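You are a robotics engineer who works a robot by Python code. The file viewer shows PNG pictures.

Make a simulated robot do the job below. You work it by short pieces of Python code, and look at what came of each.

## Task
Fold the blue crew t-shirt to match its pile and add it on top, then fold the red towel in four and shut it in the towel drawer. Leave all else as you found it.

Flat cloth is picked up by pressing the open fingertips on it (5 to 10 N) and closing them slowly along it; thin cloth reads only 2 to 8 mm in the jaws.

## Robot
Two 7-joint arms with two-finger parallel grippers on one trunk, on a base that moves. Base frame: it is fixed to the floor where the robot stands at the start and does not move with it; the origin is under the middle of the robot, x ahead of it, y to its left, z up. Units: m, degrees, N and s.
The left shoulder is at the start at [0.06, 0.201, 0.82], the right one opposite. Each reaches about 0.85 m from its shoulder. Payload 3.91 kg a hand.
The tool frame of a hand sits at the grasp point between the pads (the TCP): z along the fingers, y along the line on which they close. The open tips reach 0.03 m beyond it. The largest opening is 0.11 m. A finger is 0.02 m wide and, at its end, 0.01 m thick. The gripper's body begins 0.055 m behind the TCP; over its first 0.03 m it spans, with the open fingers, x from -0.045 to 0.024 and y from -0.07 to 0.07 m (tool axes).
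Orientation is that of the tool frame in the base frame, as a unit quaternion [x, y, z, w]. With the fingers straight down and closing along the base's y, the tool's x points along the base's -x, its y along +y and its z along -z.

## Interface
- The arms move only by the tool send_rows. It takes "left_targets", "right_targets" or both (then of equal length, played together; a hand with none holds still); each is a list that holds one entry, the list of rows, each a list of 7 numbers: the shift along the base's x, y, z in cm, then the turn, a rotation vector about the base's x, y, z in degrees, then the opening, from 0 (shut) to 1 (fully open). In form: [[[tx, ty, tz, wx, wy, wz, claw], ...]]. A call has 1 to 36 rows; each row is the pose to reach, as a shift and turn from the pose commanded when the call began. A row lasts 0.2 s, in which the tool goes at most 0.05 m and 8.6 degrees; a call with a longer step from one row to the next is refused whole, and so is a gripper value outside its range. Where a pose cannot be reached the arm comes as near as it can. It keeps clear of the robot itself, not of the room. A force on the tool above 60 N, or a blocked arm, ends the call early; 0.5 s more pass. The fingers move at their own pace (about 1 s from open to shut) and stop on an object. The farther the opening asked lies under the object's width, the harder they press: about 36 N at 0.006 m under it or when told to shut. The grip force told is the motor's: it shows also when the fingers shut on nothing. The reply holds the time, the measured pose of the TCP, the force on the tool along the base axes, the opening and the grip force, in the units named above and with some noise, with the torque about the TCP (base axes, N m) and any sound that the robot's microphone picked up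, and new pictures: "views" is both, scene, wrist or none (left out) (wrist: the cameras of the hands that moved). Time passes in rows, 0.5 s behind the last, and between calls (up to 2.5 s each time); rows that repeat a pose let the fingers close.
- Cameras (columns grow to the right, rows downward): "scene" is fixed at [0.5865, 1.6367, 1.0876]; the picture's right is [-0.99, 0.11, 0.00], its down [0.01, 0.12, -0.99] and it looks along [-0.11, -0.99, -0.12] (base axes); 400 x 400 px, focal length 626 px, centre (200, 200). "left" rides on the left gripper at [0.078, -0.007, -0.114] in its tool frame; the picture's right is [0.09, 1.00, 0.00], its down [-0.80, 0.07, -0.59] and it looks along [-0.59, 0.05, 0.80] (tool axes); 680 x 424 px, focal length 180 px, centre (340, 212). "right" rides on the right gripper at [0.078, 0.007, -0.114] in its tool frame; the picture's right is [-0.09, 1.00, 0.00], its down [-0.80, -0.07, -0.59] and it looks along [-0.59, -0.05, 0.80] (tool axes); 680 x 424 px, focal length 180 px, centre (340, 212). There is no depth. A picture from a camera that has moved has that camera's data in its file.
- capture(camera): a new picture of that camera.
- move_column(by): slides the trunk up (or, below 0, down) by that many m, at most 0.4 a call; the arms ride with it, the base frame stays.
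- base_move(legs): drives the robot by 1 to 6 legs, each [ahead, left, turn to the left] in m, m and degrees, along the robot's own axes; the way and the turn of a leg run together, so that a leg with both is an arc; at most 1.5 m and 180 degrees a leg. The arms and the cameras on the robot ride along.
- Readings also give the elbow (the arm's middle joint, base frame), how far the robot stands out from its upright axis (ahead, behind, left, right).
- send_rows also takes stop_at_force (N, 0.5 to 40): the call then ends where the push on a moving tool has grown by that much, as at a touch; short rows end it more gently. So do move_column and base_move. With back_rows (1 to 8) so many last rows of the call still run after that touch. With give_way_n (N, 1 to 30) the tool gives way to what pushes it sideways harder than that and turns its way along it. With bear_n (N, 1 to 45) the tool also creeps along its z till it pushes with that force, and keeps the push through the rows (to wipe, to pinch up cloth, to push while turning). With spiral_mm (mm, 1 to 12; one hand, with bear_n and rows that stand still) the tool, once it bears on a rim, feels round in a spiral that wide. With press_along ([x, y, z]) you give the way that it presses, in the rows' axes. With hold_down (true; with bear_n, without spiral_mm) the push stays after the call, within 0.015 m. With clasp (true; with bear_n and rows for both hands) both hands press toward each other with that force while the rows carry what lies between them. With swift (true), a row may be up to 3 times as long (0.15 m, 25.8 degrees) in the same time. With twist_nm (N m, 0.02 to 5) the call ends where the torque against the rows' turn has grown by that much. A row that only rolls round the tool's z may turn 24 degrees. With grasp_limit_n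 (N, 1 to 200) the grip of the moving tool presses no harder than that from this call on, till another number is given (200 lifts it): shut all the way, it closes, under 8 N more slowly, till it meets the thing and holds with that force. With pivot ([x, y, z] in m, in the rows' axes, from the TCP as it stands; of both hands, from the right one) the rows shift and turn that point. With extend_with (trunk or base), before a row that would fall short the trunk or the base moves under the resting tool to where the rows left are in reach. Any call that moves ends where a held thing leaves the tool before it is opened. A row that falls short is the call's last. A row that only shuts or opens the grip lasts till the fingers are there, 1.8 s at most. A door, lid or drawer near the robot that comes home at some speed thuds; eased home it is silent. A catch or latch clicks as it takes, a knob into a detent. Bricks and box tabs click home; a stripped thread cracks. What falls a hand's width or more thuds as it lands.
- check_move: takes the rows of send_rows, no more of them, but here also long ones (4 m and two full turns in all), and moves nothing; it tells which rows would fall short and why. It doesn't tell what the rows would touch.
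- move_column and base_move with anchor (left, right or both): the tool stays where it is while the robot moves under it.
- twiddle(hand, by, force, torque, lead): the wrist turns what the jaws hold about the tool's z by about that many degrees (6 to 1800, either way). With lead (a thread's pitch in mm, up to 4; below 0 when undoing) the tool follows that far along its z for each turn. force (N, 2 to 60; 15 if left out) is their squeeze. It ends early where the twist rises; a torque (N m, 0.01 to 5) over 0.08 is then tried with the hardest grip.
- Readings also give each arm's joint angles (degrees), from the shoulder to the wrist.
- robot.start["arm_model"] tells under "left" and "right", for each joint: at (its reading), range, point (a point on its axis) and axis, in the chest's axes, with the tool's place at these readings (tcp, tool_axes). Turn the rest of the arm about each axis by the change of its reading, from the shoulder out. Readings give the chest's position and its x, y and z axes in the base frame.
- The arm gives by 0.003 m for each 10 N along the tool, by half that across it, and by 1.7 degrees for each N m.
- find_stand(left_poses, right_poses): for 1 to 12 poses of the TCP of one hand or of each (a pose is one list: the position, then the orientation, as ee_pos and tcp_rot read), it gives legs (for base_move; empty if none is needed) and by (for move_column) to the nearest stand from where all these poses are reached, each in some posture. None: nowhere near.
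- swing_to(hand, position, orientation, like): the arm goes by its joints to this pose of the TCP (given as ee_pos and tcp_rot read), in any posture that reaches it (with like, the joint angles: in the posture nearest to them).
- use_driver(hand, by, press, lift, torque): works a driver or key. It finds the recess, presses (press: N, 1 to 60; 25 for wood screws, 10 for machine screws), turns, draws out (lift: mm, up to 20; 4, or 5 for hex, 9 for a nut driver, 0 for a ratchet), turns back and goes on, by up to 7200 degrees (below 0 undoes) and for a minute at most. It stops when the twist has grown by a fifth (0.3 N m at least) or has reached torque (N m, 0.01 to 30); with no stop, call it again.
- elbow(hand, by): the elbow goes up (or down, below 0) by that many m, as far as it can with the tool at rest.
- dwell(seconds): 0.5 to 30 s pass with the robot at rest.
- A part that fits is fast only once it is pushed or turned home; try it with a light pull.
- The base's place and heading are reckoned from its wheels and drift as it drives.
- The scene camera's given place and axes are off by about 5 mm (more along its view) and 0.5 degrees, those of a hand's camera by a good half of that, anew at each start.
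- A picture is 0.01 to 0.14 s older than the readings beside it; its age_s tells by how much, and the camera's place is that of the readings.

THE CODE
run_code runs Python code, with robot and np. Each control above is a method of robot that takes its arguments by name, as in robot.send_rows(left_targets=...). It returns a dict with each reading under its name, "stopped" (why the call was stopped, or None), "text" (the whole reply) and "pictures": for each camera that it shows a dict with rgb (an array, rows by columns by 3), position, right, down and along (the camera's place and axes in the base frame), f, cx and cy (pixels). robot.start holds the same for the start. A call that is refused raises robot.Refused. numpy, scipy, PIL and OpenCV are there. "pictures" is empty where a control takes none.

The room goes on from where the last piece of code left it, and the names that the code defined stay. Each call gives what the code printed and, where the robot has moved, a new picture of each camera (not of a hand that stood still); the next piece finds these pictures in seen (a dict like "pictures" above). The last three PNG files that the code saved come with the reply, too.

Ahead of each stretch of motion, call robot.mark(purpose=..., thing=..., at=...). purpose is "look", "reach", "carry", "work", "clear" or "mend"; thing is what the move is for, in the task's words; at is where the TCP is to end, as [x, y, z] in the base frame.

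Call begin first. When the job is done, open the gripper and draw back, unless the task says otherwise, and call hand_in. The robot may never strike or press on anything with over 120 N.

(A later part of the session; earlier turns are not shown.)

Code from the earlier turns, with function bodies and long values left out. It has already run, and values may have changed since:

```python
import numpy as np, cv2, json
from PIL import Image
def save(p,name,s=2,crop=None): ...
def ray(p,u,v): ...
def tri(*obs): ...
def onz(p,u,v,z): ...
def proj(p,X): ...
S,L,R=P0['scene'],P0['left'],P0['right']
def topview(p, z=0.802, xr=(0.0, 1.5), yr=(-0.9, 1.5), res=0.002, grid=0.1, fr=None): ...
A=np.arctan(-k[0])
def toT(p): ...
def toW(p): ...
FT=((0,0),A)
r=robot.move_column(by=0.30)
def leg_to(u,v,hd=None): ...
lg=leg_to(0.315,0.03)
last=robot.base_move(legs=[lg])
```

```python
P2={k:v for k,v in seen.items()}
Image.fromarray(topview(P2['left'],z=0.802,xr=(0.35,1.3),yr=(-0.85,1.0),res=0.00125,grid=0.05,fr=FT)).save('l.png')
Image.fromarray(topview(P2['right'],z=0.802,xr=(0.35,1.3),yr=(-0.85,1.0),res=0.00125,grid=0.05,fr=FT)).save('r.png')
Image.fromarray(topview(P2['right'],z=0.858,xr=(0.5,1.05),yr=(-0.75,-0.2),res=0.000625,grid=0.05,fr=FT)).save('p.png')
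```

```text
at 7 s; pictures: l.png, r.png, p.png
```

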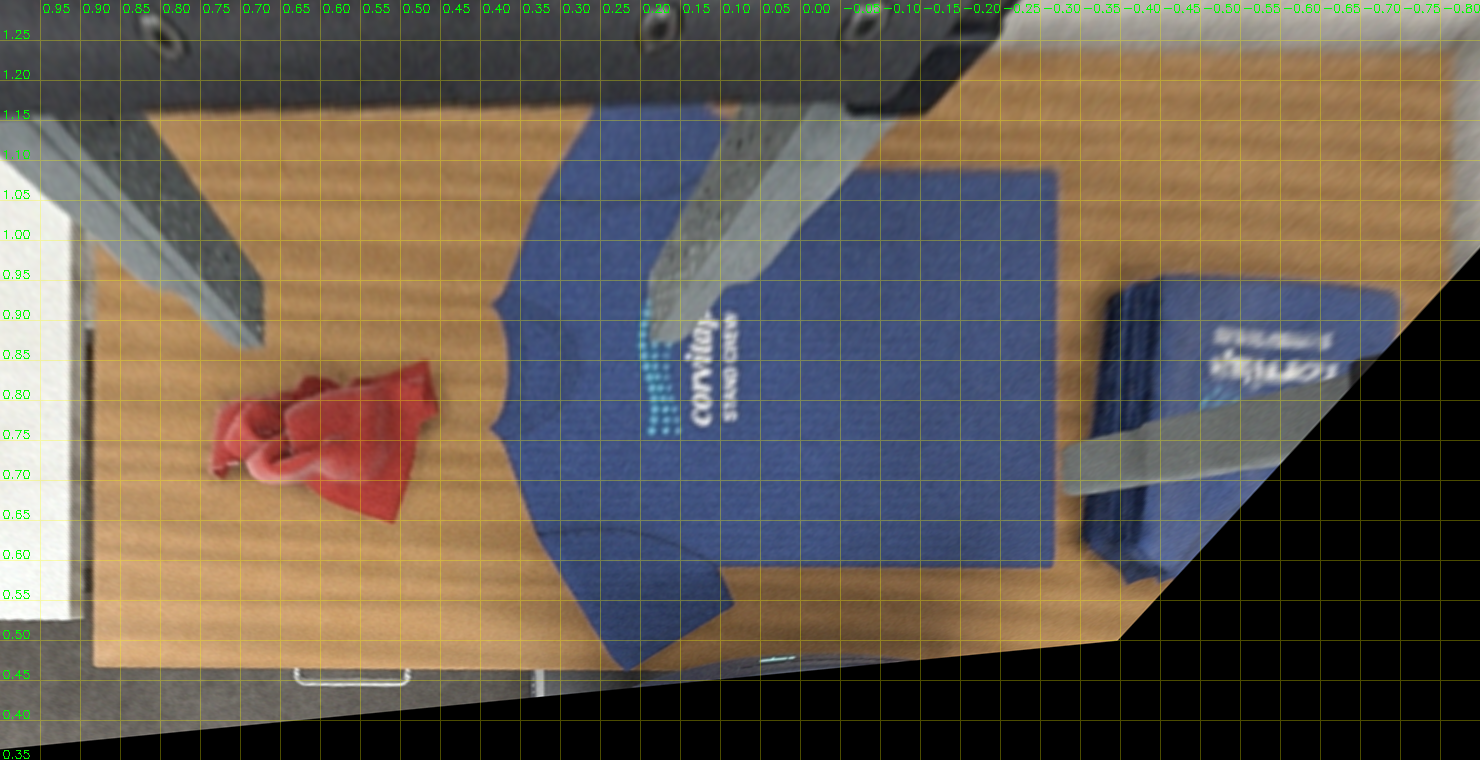

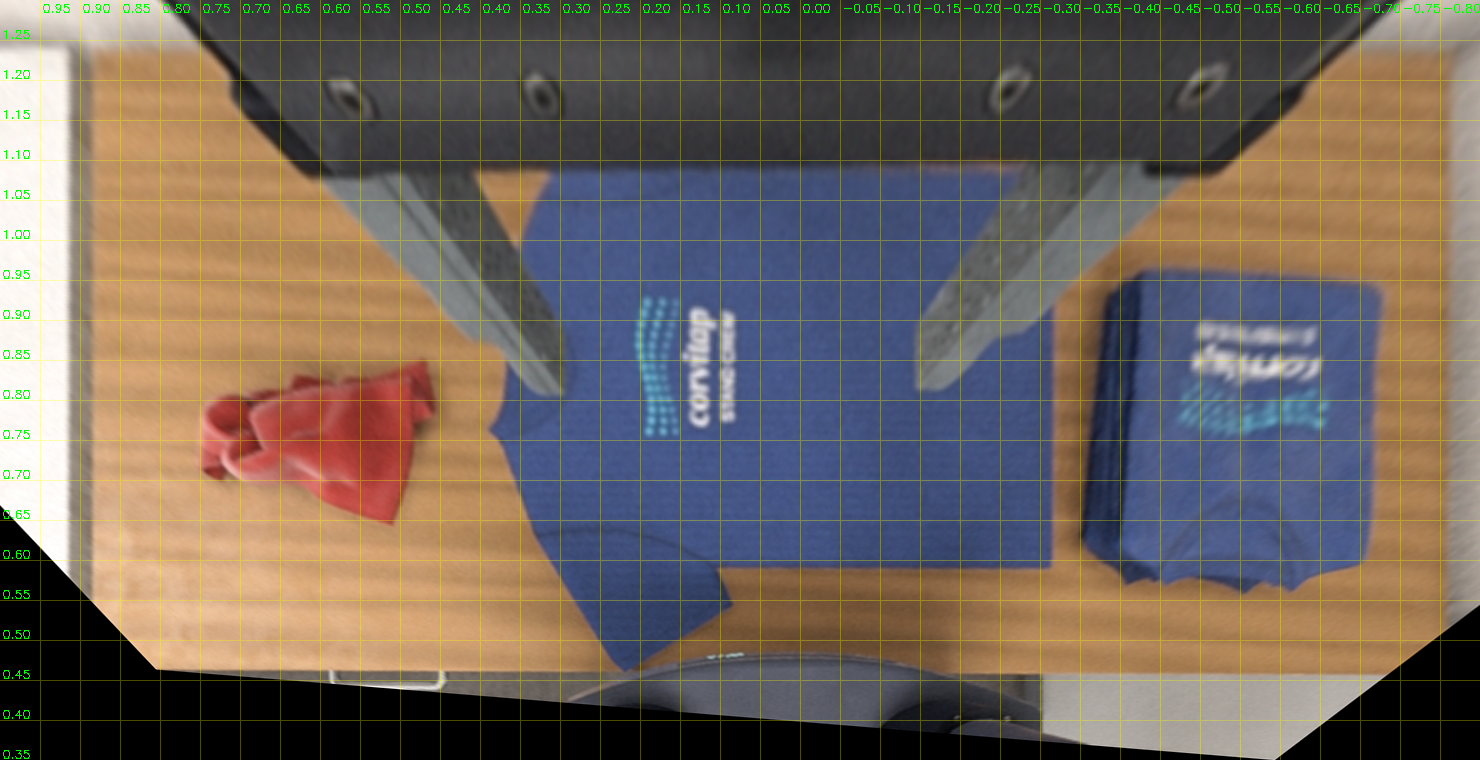

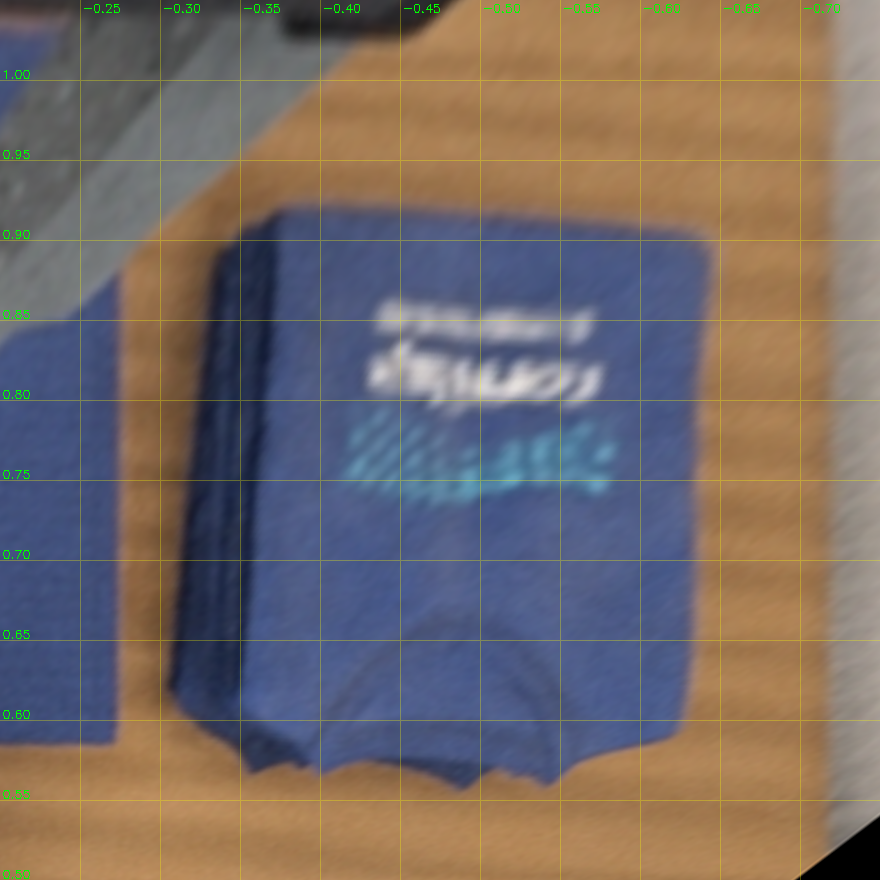

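```python
from scipy.spatial.transform import Rotation as Rot, Slerp
from scipy.interpolate import PchipInterpolator, CubicSpline
RD=Rot.from_quat([0,1,0,0])
def RT(yaw=0,tilt=0,tdir=0):
    """tool rotation (world) : yaw about z in table frame; then fingers tilted by tilt deg toward table direction tdir"""
    ax=np.array([np.sin(np.radians(tdir)),-np.cos(np.radians(tdir)),0.])  # rotates -z toward tdir
    return Rot.from_euler('z',A)*Rot.from_rotvec(ax*np.radians(tilt))*Rot.from_euler('z',yaw,degrees=True)*RD
print((Rot.from_euler('z',-A)*RT(0,30,0)).as_matrix().round(2))
claw={'left':1.0,'right':1.0}
def cur(h):
    return toT(last[h+'_ee_pos']),Rot.from_quat(last[h+'_tcp_rot'])
def dense(h,wps,M=400,start=None):
    """wps: list of (pos(T), Rot or None, claw or None) ; equal parameter steps; returns dense path"""
    p0,r0=cur(h) if start is None else start
    P=[p0];Rr=[r0];C=[claw[h]]
    for w in wps:
        P.append(np.array(w[0],float) if w[0] is not None else P[-1]);Rr.append(w[1] if len(w)>1 and w[1] is not None else Rr[-1]);C.append(w[2] if len(w)>2 and w[2] is not None else C[-1])
    return np.array(P),Rot.concatenate(Rr),np.array(C)
def plan(left=None,right=None,v=0.04,w=7.0,ease=2,n=None,linear=False):
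    D={h:dense(h,x) for h,x in (('left',left),('right',right)) if x is not None}
    K=len(next(iter(D.values()))[0])
    seg=np.zeros(K-1)
    for P,Rr,C in D.values():
        assert len(P)==K
        seg=np.maximum(seg,np.maximum(np.linalg.norm(np.diff(P,axis=0),axis=1)/v,np.degrees((Rr[1:]*Rr[:-1].inv()).magnitude())/w))
    seg=np.maximum(seg,0.3)
    t=np.r_[0,np.cumsum(seg)];tt=np.linspace(0,t[-1],600)
    out={};cost=np.zeros(len(tt)-1);F={}
    for h,(P,Rr,C) in D.items():
        fp=(lambda s,P=P:np.stack([np.interp(s,t,P[:,i]) for i in range(3)],-1)) if linear else PchipInterpolator(t,P)
        fr=Slerp(t,Rr);F[h]=(fp,fr,C)
        pp=fp(tt);rr=fr(tt)
        cost=np.maximum(cost,np.maximum(np.linalg.norm(np.diff(pp,axis=0),axis=1)/v,np.degrees((rr[1:]*rr[:-1].inv()).magnitude())/w))
    cc=np.r_[0,np.cumsum(cost+1e-9)]
    N=n or max(2,int(np.ceil(cc[-1]+ease)))
    sp=np.array([min(1,(i+1)/(ease+1),(N-i)/(ease+1)) for i in range(N)])
    s=np.clip(np.interp(np.cumsum(sp)/sp.sum()*cc[-1],cc,tt),0,t[-1])
    for h,(fp,fr,C) in F.items():
        p0,r0=cur(h)
        pp=fp(s);rr=fr(s);c=np.interp(s,t,C)
        out[h+'_targets']=[[[float(x) for x in np.r_[toW(pp[i]-p0)*100,np.degrees((rr[i]*r0.inv()).as_rotvec()),np.clip(c[i],0,1)]] for i in range(N)]]
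    return out
def status(r=None):
    r=r or last
    for h in ('left','right'):
        m=(Rot.from_euler('z',-A)*Rot.from_quat(r[h+'_tcp_rot'])).as_matrix()
        print(h,'T',toT(r[h+'_ee_pos']).round(4),'x',m[:,0].round(2),'z',m[:,2].round(2),'F',toT(r[h+'_ft_force']).round(1),'w',r[h+'_gripper_width'],'g',r[h+'_grasp_force'],'q',r[h+'_joint angles'],'elb',toT(r[h+'_elbow']).round(2))
    print('base',toT(r['robot x, y, heading'][:2]).round(3),round(r['robot x, y, heading'][2]-np.degrees(A),1),'chest z',r['chest position'][2],'stopped',r['stopped'])
    known=('time','left_','right_','trunk','robot x','stands','chest')
    for ln in r['text'].split('\n'):
        if not ln.startswith(known) or 'mean' in ln: print('  >',ln)
def send(rows,**kw):
    global last
    N=len(next(iter(rows.values()))[0])
    assert N<=36,N
    last=robot.send_rows(**rows,**kw)
    for k,v in rows.items(): claw[k.split('_')[0]]=v[0][-1][6]
    return last
def check(rows):
    r=robot.check_move(**rows);print(len(next(iter(rows.values()))[0]),'rows:',r['text'])
def mark(purpose,thing,at): robot.mark(purpose=purpose,thing=thing,at=[float(x) for x in toW(at)])
RL,RR=RT(-90),RT(90)
for u1,u2 in ((0.977,0.71),(0.703,0.97)):
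    check(plan(left=[([u1,0.338,0.9],RL,.5),([u1,0.338,0.83],),([u2,0.338,1.09],)],right=[([u1,-0.298,0.9],RR,.5),([u1,-0.298,0.83],),([u2,-0.298,1.09],)],v=0.06,w=10))
```

```text
[[-0.87  0.    0.5 ]
 [-0.    1.   -0.  ]
 [-0.5  -0.   -0.87]]
22 rows: every row is in reach
20 rows: every row is in reach
at 7 s; pictures: scene
```

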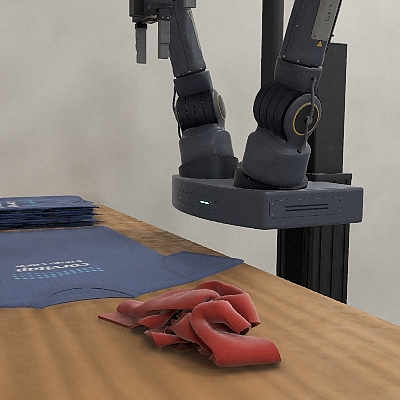

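```python
mark('reach','blue crew t-shirt',[0.703,0.336,0.845])
rows=plan(left=[([0.70,0.34,0.95],RL,.55),([0.703,0.336,0.845],RL,.5)],right=[([0.70,-0.28,0.95],RR,.55),([0.703,-0.296,0.845],RR,.5)])
send(rows);status()
```

```text
left T [0.7016 0.3344 0.8454] x [ 0.  1. -0.] z [-0. -0. -1.] F [0.  0.1 0.1] w 0.054 g 0.0 q [14.2, 41.4, -6.2, 114.6, -41.0, 22.9, -71.4] elb [0.59 0.37 1.34]
right T [ 0.7016 -0.2968  0.8461] x [-0. -1. -0.] z [ 0.  0. -1.] F [ 0.2  0.2 -0.2] w 0.054 g 0.1 q [15.1, 40.3, -11.5, 113.6, -31.1, 21.3, -84.2] elb [ 0.59 -0.31  1.34]
base [0.312 0.031] 0.4 chest z 1.1195 stopped None
  > left joints allow a turn about the tool's z of: [120.0, -340.0]
  > right joints allow a turn about the tool's z of: [340.0, -110.0]
at 12 s; pictures: scene, right, left
```

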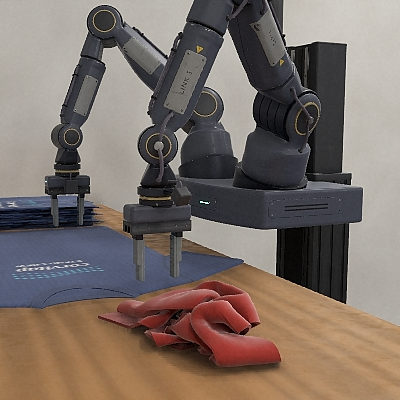

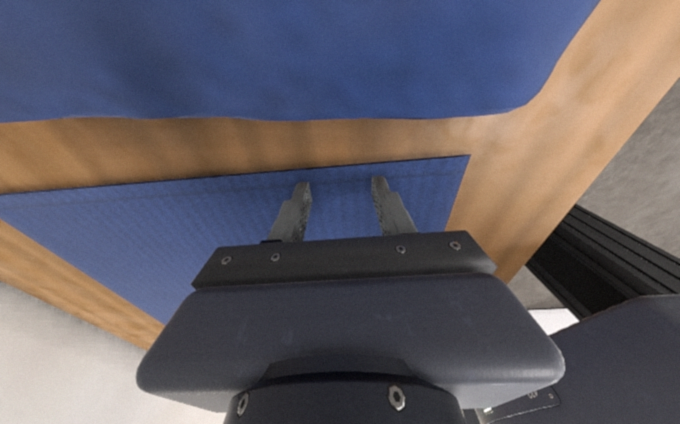

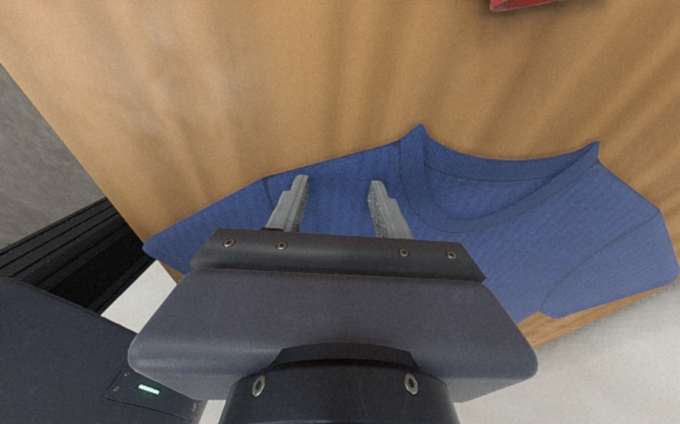

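```python
P3=dict(seen)
def tv(p,xr,yr,z=0.802,res=None,grid=0.05,marks=(),name=None):
    res=res or max(xr[1]-xr[0],yr[1]-yr[0])/900
    im=topview(p,z=z,xr=xr,yr=yr,res=res,grid=grid,fr=FT)
    for m in marks:
        cv2.drawMarker(im,(int((yr[1]-m[1])/res),int((xr[1]-m[0])/res)),(255,0,255),cv2.MARKER_CROSS,12,1)
    if name: Image.fromarray(im).save(name)
    return im
a=tv(seen['left'],(0.44,1.24),(0.2,0.5),marks=[(0.703-.032,.336),(0.703+.032,.336)])
b=tv(seen['right'],(0.44,1.24),(-0.45,-0.15),marks=[(0.703-.032,-.296),(0.703+.032,-.296)])
Image.fromarray(np.hstack([a,b])).save('l.png')
save(seen['left'],'r.png',4,(250,100,620,260))
```

```text
at 12 s; pictures: l.png, r.png
```

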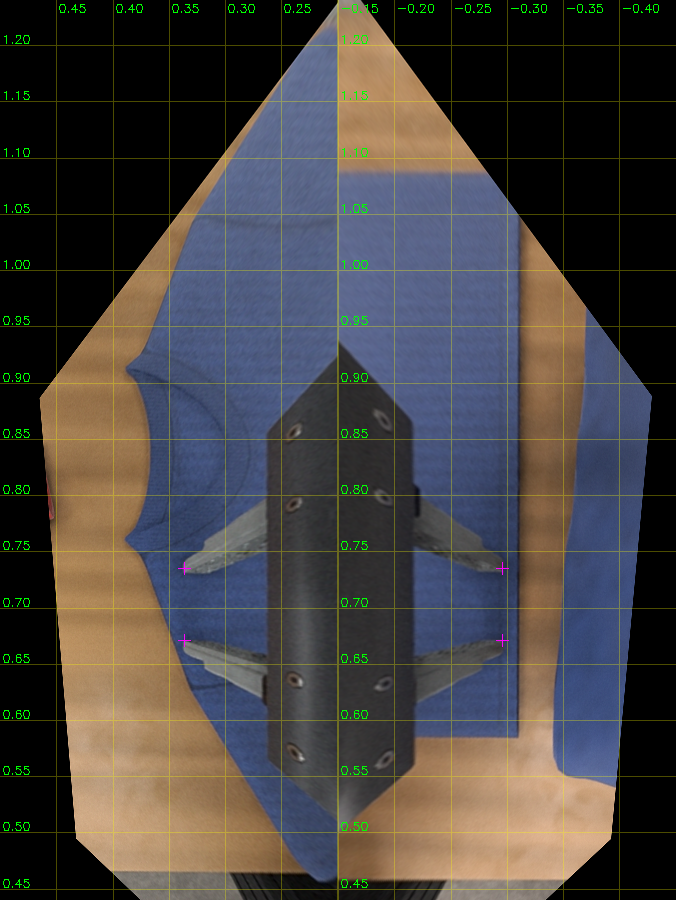

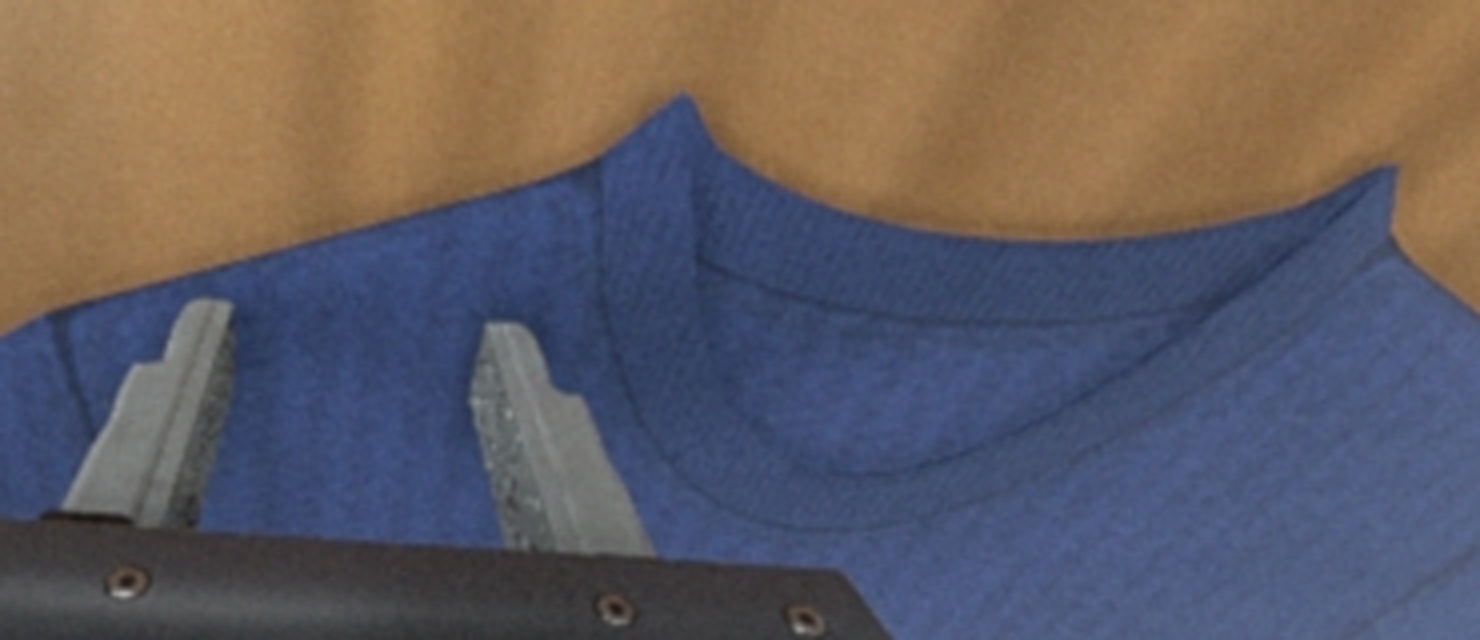

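```python
def pinch(hands,c0,N=7,nset=4,nclose=8,shift=None):
    rows={}
    for h in hands:
        d=np.zeros(3) if shift is None or h not in shift else toW(np.array(shift[h]))*100
        rr=[[*(d*min(1,(i+1)/2)),0,0,0,c0] for i in range(nset)]+[[*d,0,0,0,c0*(1-(i+1)/nclose)] for i in range(nclose)]+[[*d,0,0,0,0]]
        rows[h+'_targets']=[[[float(x) for x in q] for q in rr]]
    return send(rows,bear_n=N)
mark('reach','blue crew t-shirt',[0.7005,0.330,0.832])
send(plan(left=[([0.7005,0.330,0.835],RL,.5)],right=[([0.7005,-0.290,0.835],RR,.5)],n=2));status()
mark('work','blue crew t-shirt',[0.7005,0.330,0.831])
pinch(['left','right'],0.5);status()
```

```text
left T [0.7008 0.3304 0.8354] x [-0.  1.  0.] z [ 0.01  0.   -1.  ] F [-0.   0.2 -0.1] w 0.054 g 0.0 q [12.4, 43.2, -8.4, 115.1, -42.3, 19.9, -68.8] elb [0.6  0.37 1.33]
right T [ 0.7    -0.2907  0.835 ] x [ 0.01 -1.   -0.  ] z [-0.  0. -1.] F [ 0.2  0.2 -0.2] w 0.054 g 0.0 q [14.1, 42.4, -12.4, 113.8, -31.8, 19.3, -83.0] elb [ 0.6  -0.3   1.34]
base [0.312 0.031] 0.4 chest z 1.1196 stopped None
  > left joints allow a turn about the tool's z of: [120.0, -340.0]
  > right joints allow a turn about the tool's z of: [340.0, -120.0]
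left T [0.7016 0.3301 0.8324] x [-0.01  1.   -0.  ] z [ 0. -0. -1.] F [0.4 0.3 7.4] w 0.0041 g 35.6 q [12.7, 44.0, -8.1, 114.5, -42.1, 20.1, -68.7] elb [0.6  0.37 1.33]
right T [ 0.6997 -0.2902  0.8324] x [ 0.01 -1.    0.  ] z [-0. -0. -1.] F [-0.4  0.3  7.2] w 0.0052 g 5.6 q [13.7, 43.0, -12.8, 113.7, -32.2, 18.9, -82.5] elb [ 0.6  -0.3   1.33]
base [0.312 0.031] 0.4 chest z 1.1196 stopped None
  > left_mean force: [0.24, 0.02, 6.96]
  > right_mean force: [-0.3, 0.12, 6.92]
  > left joints allow a turn about the tool's z of: [120.0, -340.0]
  > right joints allow a turn about the tool's z of: [340.0, -120.0]
at 23 s; pictures: scene, right, left
```

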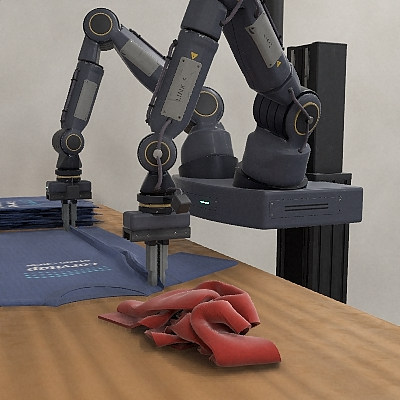

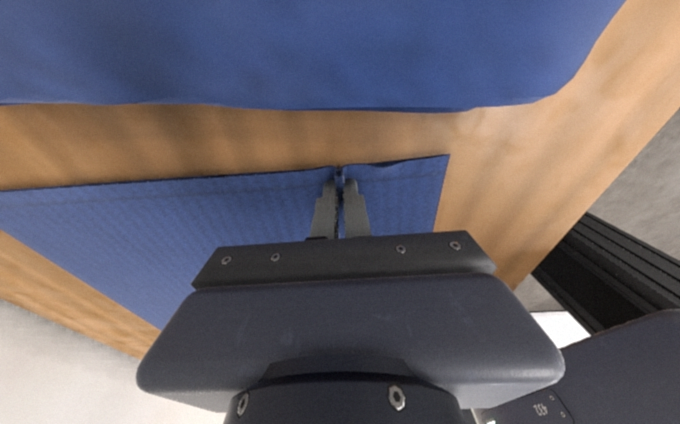

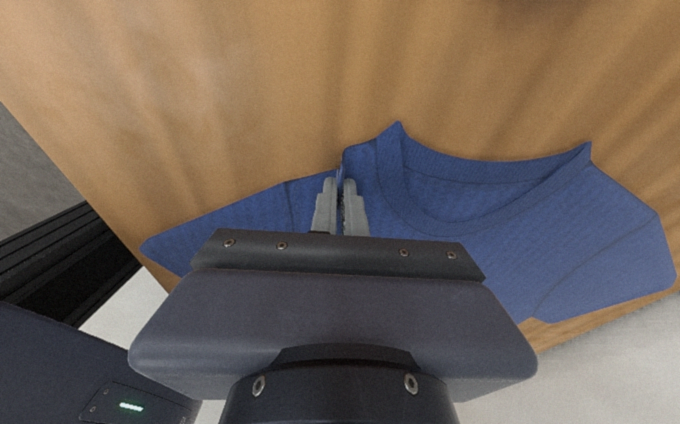

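```python
mark('work','blue crew t-shirt',[0.915,0.334,1.07])
send(plan(left=[([0.715,0.331,0.86],RL,0),([0.80,0.333,0.96],),([0.915,0.334,1.07],)],right=[([0.715,-0.291,0.86],RR,0),([0.80,-0.293,0.96],),([0.915,-0.294,1.07],)],v=0.03));status()
save(seen['scene'],'s.png',2.5)
```

```text
left T [0.9143 0.334  1.0677] x [ 0.  1. -0.] z [ 0. -0. -1.] F [ 0.  -1.5 -0.4] w 0.0041 g 36.2 q [7.7, 44.6, 7.8, 57.3, -26.1, 78.6, -87.4] elb [0.6  0.35 1.34]
right T [ 0.9155 -0.294   1.0679] x [-0.   -1.   -0.01] z [-0.    0.01 -1.  ] F [ 0.4  1.7 -0.4] w 0.0048 g 3.9 q [7.7, 43.9, 0.6, 55.8, -20.4, 78.3, -93.0] elb [ 0.61 -0.28  1.34]
base [0.312 0.031] 0.4 chest z 1.1195 stopped None
  > left joints allow a turn about the tool's z of: [90.0, -290.0]
  > right joints allow a turn about the tool's z of: [290.0, -90.0]
at 27 s; pictures: scene, right, left, s.png
```

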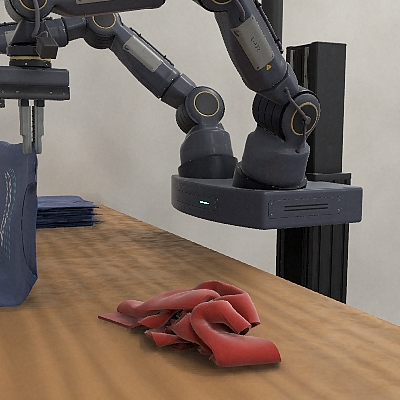

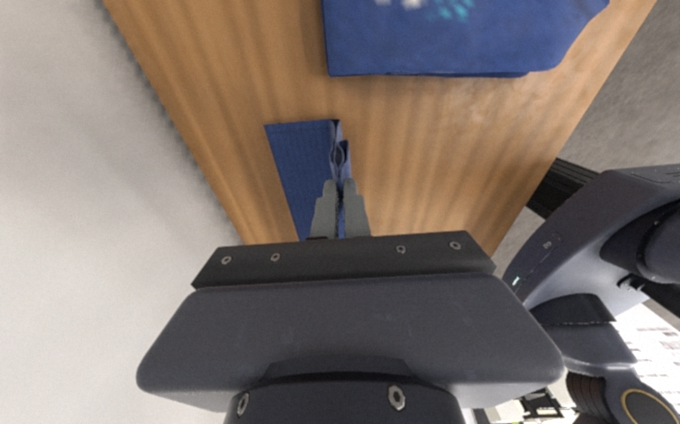

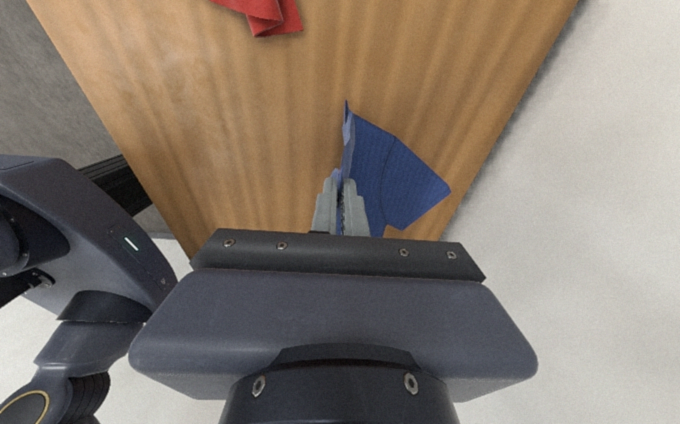

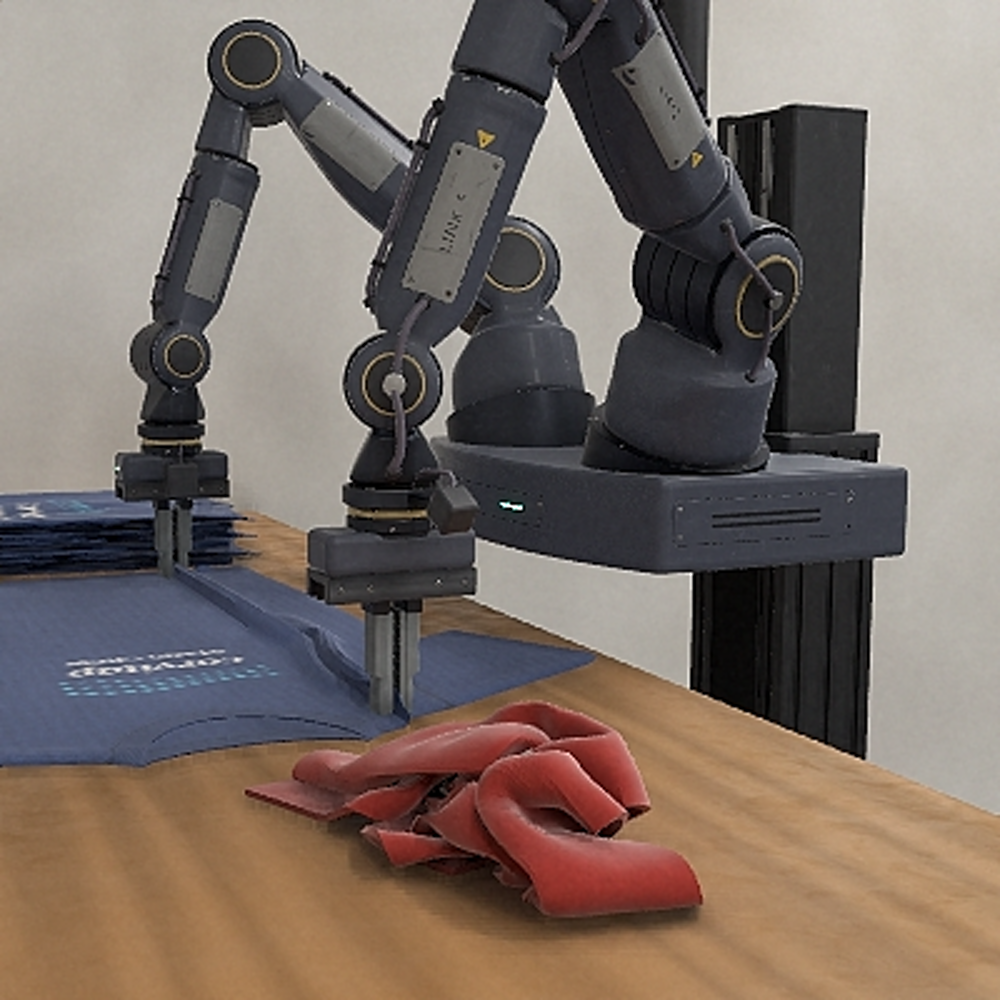

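```python
save(seen['scene'],'s.png',4,(0,100,150,330))
save(seen['right'],'r.png',6,(250,100,420,250))
save(seen['left'],'l.png',6,(290,90,470,250))
print(toT(onz(seen['right'],264,125,0.803)),toT(onz(seen['left'],451,189,0.803)))
```

```text
[ 1.06034972 -0.31085352  0.803     ] [1.19002992 0.22452692 0.803     ]
at 27 s; pictures: s.png, r.png, l.png
```

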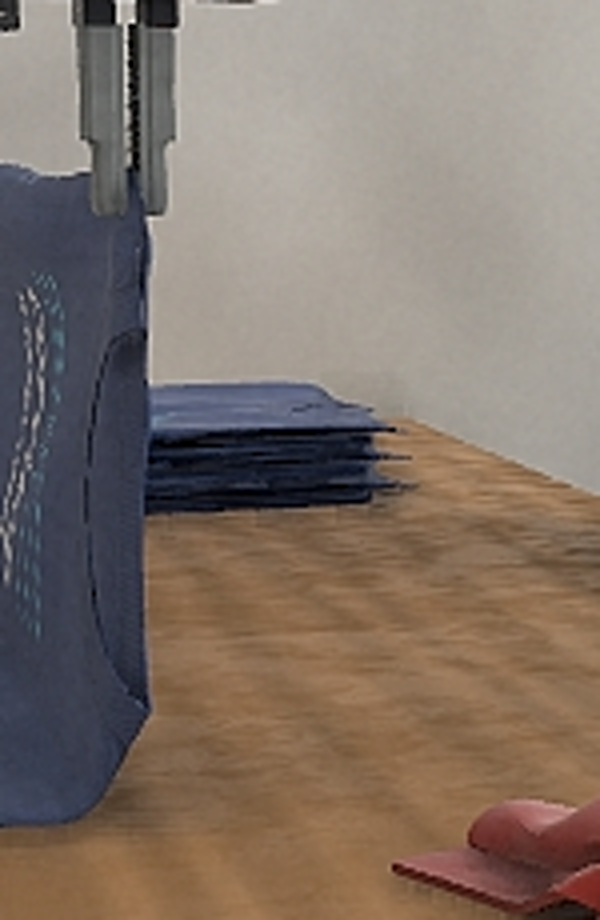

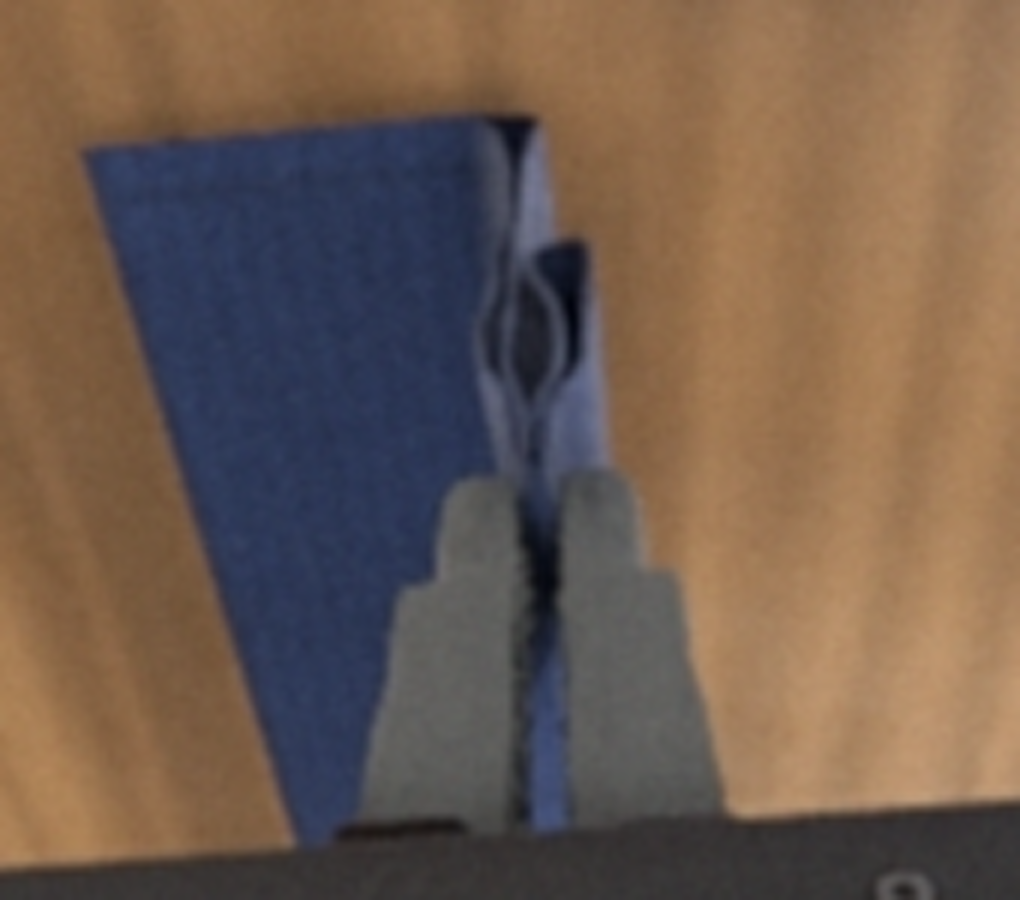

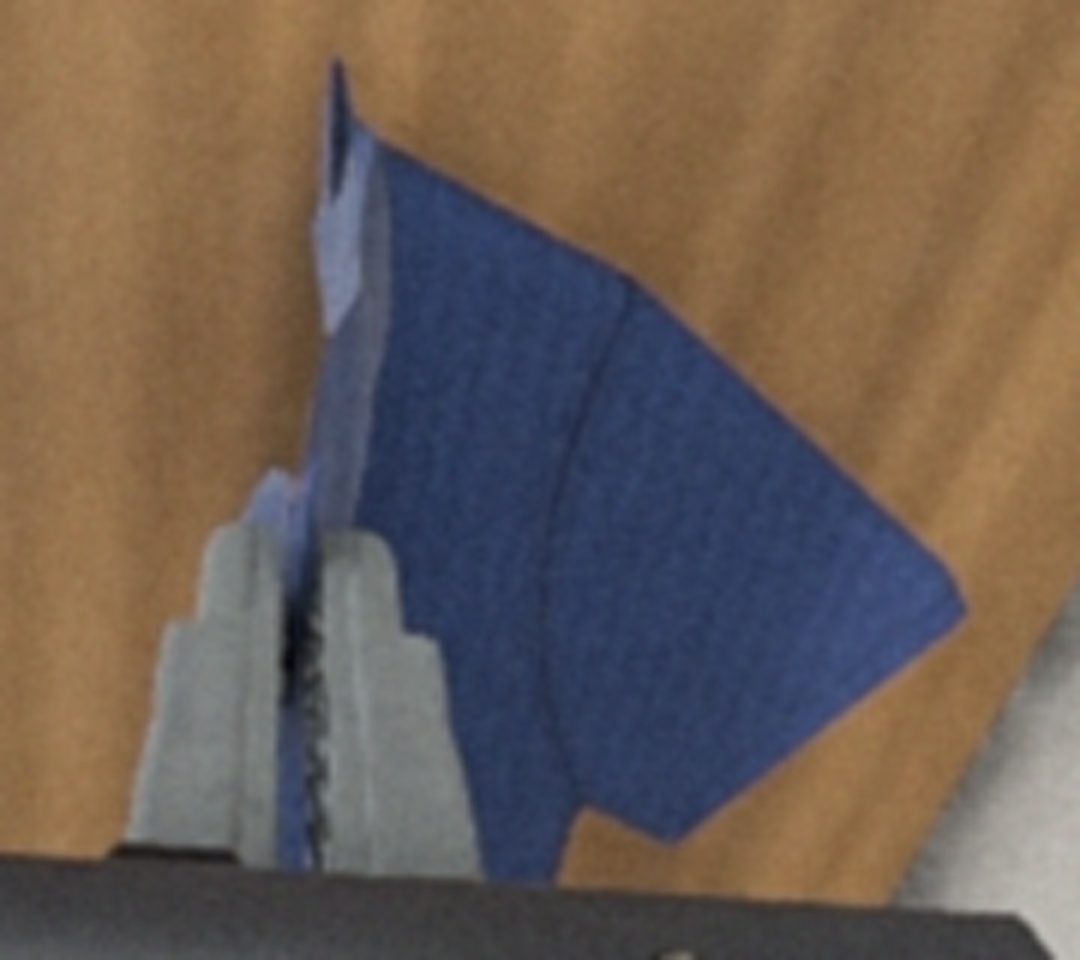

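```python
ZT=0.802
def tip(u,v,h,R):
    z=(Rot.from_euler('z',-A)*R).as_matrix()[:,2]
    return np.array([u,v,ZT+h])-0.03*z
path=[(0.85,0.20,5),(0.765,0.11,15),(0.70,0.042,27),(0.668,0.018,30)]
Lw=[(tip(u,0.334,h,RT(-90,t,0)),RT(-90,t,0),0) for u,h,t in path]
Rw=[(tip(u,-0.294,h,RT(90,t,0)),RT(90,t,0),0) for u,h,t in path]
rows=plan(left=Lw,right=Rw,v=0.025);check(rows)
mark('work','blue crew t-shirt',Lw[-1][0])
send(rows);status()
```

```text
16 rows: every row is in reach
left T [0.6516 0.3343 0.8477] x [0.   1.   0.01] z [ 0.5   0.   -0.87] F [-0.  -1.3  0.2] w 0.0041 g 35.7 q [-7.3, 54.5, -46.6, 139.9, -34.6, -49.0, -74.9] elb [0.64 0.27 1.32]
right T [ 0.6524 -0.2939  0.8462] x [-0.01 -1.    0.  ] z [ 0.5  -0.01 -0.87] F [ 0.5  0.9 -0.2] w 0.0044 g 4.2 q [11.2, 44.5, -33.0, 137.9, -32.7, -40.7, -90.3] elb [ 0.61 -0.29  1.33]
base [0.312 0.031] 0.4 chest z 1.1202 stopped None
  > left joints allow a turn about the tool's z of: [160.0, -360.0]
  > right joints allow a turn about the tool's z of: [360.0, -150.0]
at 32 s; pictures: scene, right, left
```

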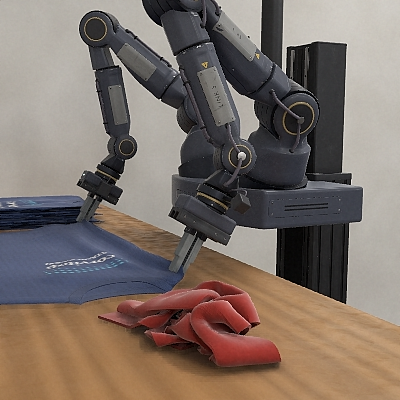

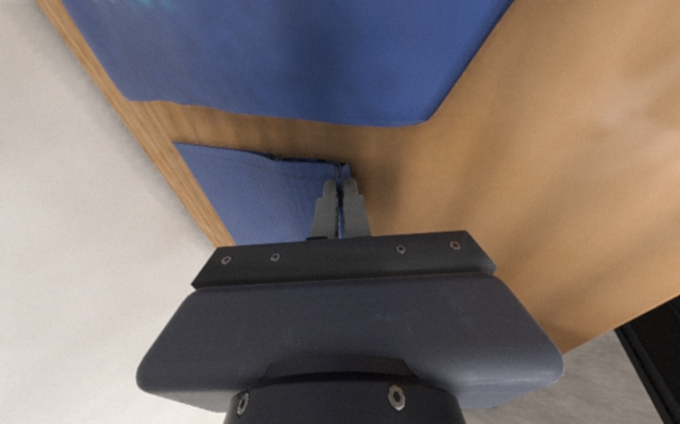

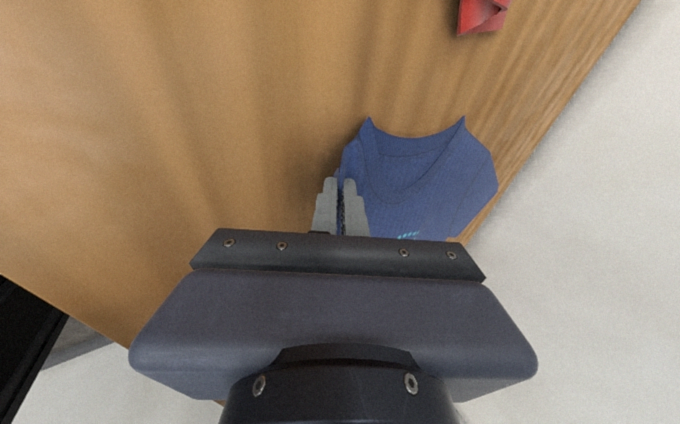

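```python
def hold(hands,c,n=1):
    return {h+'_targets':[[[0.,0.,0.,0.,0.,0.,float(c)] for i in range(n)]] for h in hands}
def cat(*rs):
    # concatenate row sets that are all relative to the same start pose
    return {k:[sum((r[k][0] for r in rs),[])] for k in rs[0]}
mark('clear','blue crew t-shirt',[0.64,0.334,0.90])
h0=hold(['left','right'],0.28,2)
claw['left']=claw['right']=0.28
pl,_=cur('left');pr,_=cur('right')
rows=plan(left=[(pl+[-0.018,0,0.03],RT(-90,28,0),.3),([0.68,0.334,0.95],RT(-90,12,0),.45),([0.86,0.333,0.96],RL,.5)],
          right=[(pr+[-0.018,0,0.03],RT(90,28,0),.3),([0.68,-0.294,0.95],RT(90,12,0),.45),([0.86,-0.292,0.96],RR,.5)],v=0.035)
send(cat(h0,rows));status()
```

```text
left T [0.8606 0.3333 0.9592] x [-0.  1. -0.] z [ 0. -0. -1.] F [-0.  -0.1  0. ] w 0.0551 g 0.1 q [15.7, 43.8, 11.4, 79.8, -32.9, 58.4, -80.2] elb [0.59 0.38 1.33]
right T [ 0.8602 -0.2918  0.9598] x [ 0. -1. -0.] z [-0.  0. -1.] F [0.2 0.2 0. ] w 0.0548 g 0.1 q [12.6, 42.4, 0.8, 79.0, -24.1, 56.7, -88.7] elb [ 0.6  -0.3   1.34]
base [0.312 0.031] 0.4 chest z 1.1197 stopped None
  > left joints allow a turn about the tool's z of: [100.0, -310.0]
  > right joints allow a turn about the tool's z of: [310.0, -100.0]
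at 36 s; pictures: scene, right, left
```

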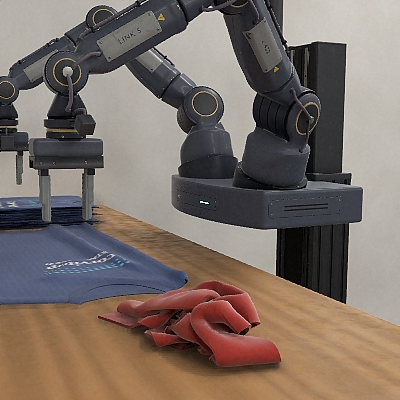

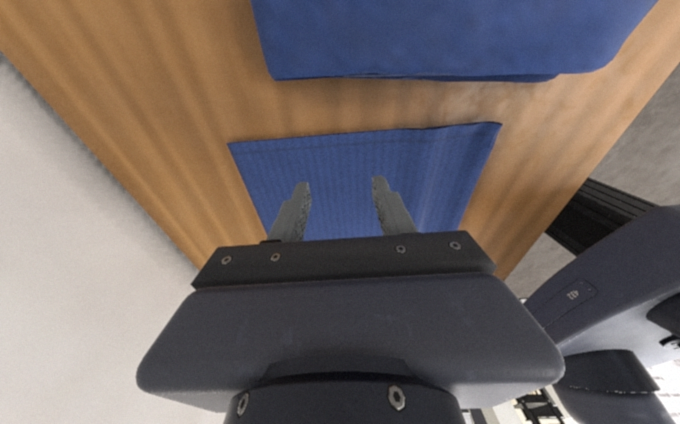

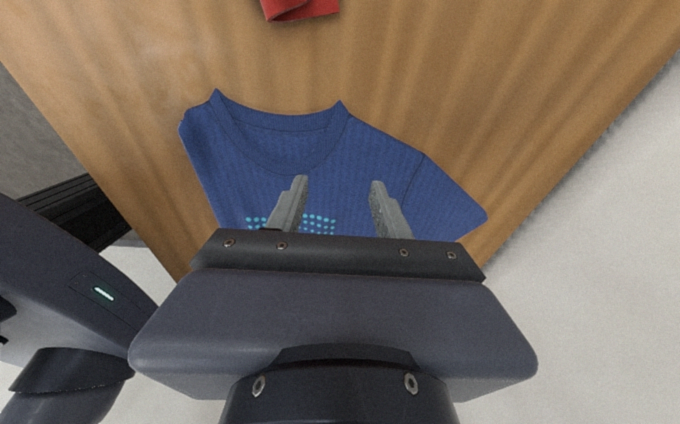

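```python
a=tv(seen['left'],(0.55,1.24),(0.1,0.5),z=0.804,res=0.0008)
b=tv(seen['right'],(0.55,1.24),(-0.45,-0.05),z=0.804,res=0.0008)
Image.fromarray(np.hstack([a,b])).save('l.png')
save(seen['scene'],'s.png',5,(0,190,240,330))
```

```text
at 36 s; pictures: l.png, s.png
```

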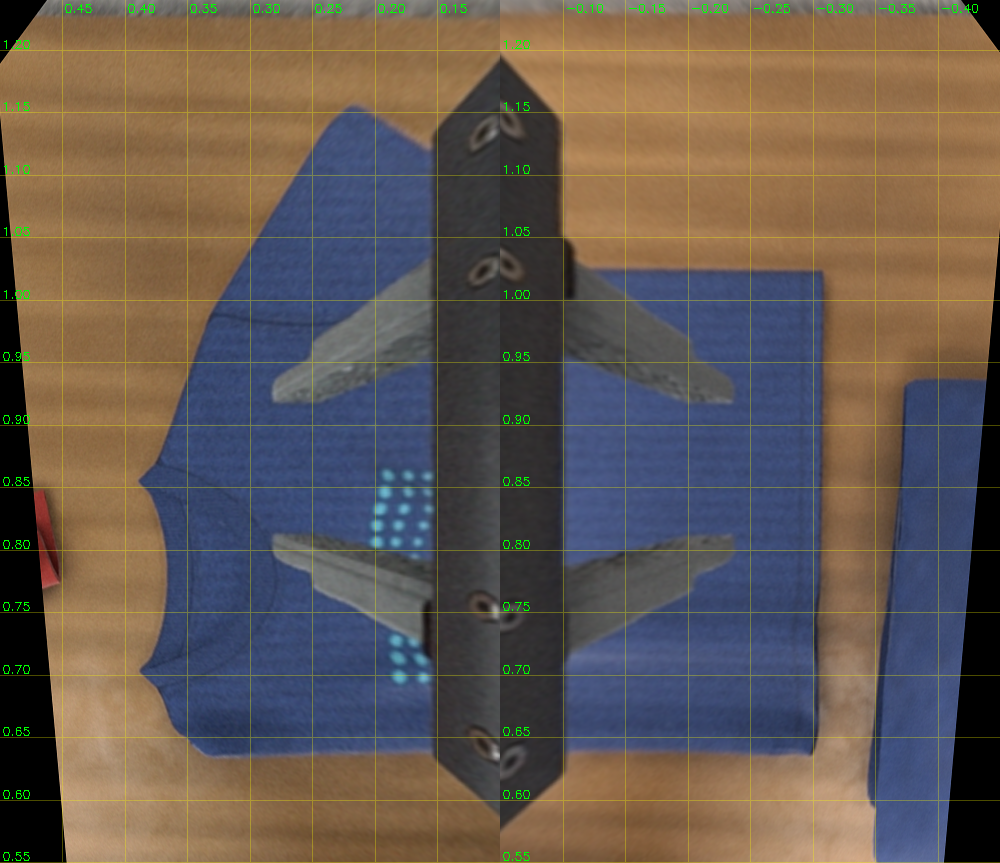

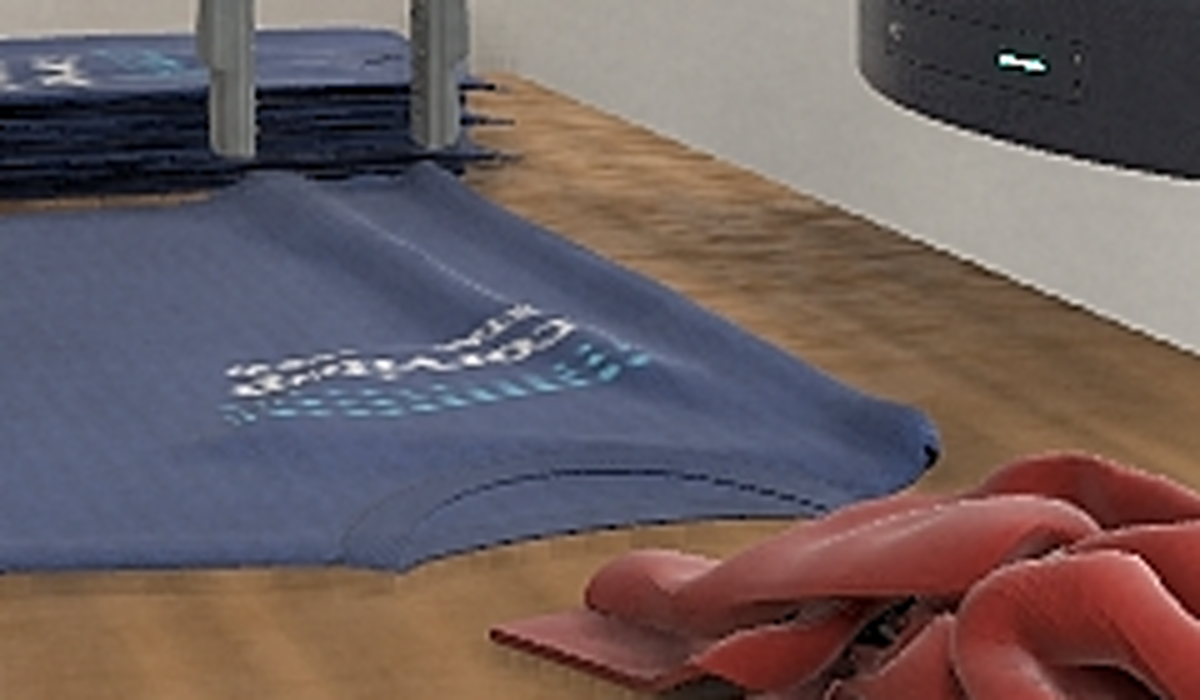

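```python
mark('reach','blue crew t-shirt',[0.918,0.331,0.833])
send(plan(left=[([0.912,0.331,0.88],RL,.5),([0.918,0.331,0.835],RL,.5)],right=[([0.91,-0.288,0.88],RR,.5),([0.916,-0.288,0.835],RR,.5)],v=0.035));status()
mark('work','blue crew t-shirt',[0.918,0.331,0.832])
pinch(['left','right'],0.5,nset=3);status()
```

```text
left T [0.9182 0.3309 0.8346] x [-0.  1. -0.] z [-0. -0. -1.] F [-0.2  0.1  0.3] w 0.0551 g 0.1 q [16.3, 65.2, 9.1, 61.4, -34.8, 54.1, -82.3] elb [0.66 0.37 1.22]
right T [ 0.916  -0.2886  0.8346] x [ 0. -1.  0.] z [ 0. -0. -1.] F [ 0.3 -0.  -0.1] w 0.0548 g 0.1 q [15.0, 63.5, 0.1, 62.0, -25.1, 51.4, -89.3] elb [ 0.67 -0.29  1.23]
base [0.312 0.031] 0.4 chest z 1.1197 stopped None
  > left joints allow a turn about the tool's z of: [100.0, -290.0]
  > right joints allow a turn about the tool's z of: [300.0, -90.0]
left T [0.9185 0.3309 0.8324] x [-0.  1. -0.] z [-0. -0. -1.] F [-0.4  0.3  5.4] w 0.0041 g 35.5 q [16.3, 65.8, 9.1, 60.8, -34.7, 54.3, -82.4] elb [0.66 0.37 1.22]
right T [ 0.9176 -0.2885  0.8324] x [-0. -1.  0.] z [ 0.01 -0.   -1.  ] F [0.7 0.9 7.7] w 0.0033 g 35.9 q [15.1, 64.2, 0.2, 61.1, -25.1, 51.6, -89.3] elb [ 0.67 -0.29  1.23]
base [0.312 0.031] 0.4 chest z 1.1198 stopped None
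  > left_mean force: [-0.53, -0.24, 6.73]
  > right_mean force: [-0.23, 0.6, 6.69]
  > left joints allow a turn about the tool's z of: [100.0, -290.0]
  > right joints allow a turn about the tool's z of: [300.0, -90.0]
at 44 s; pictures: scene, right, left
```

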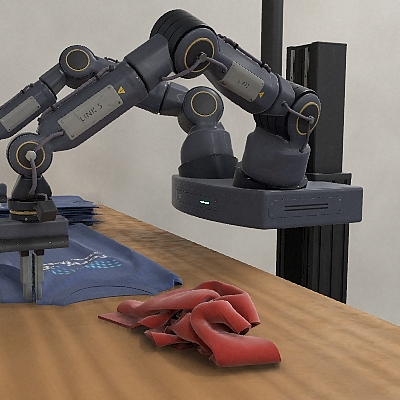

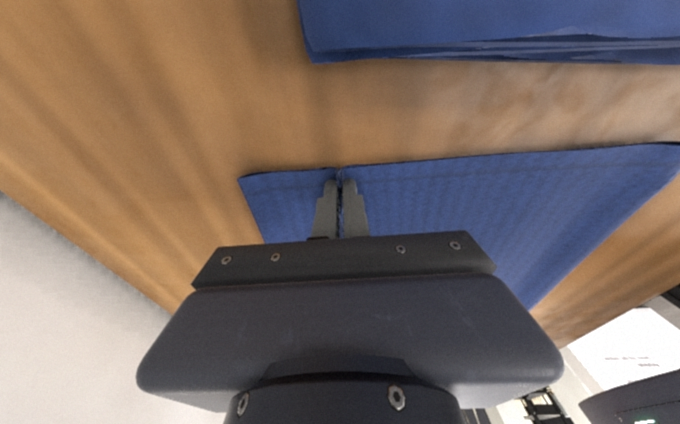

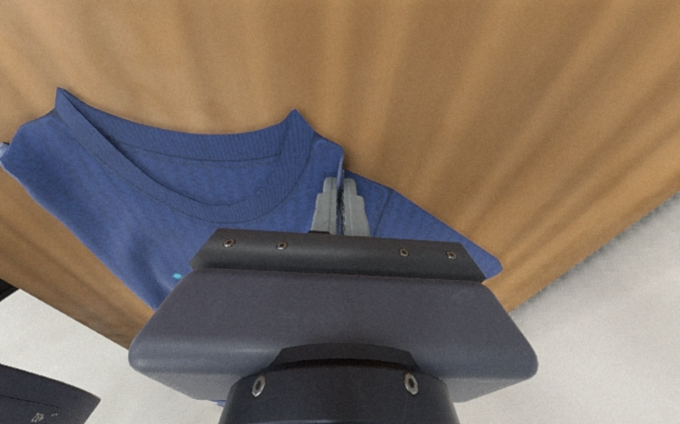

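```python
save(seen['right'],'r.png',8,(270,135,410,235))
save(seen['left'],'l.png',8,(270,120,410,230))
print(toT(onz(seen['right'],238,179,0.803)),toT(onz(seen['right'],677,146,0.81)))
```

```text
[ 1.00558642 -0.30345302  0.803     ] [ 0.66866943 -0.30369581  0.81      ]
at 44 s; pictures: r.png, l.png
```

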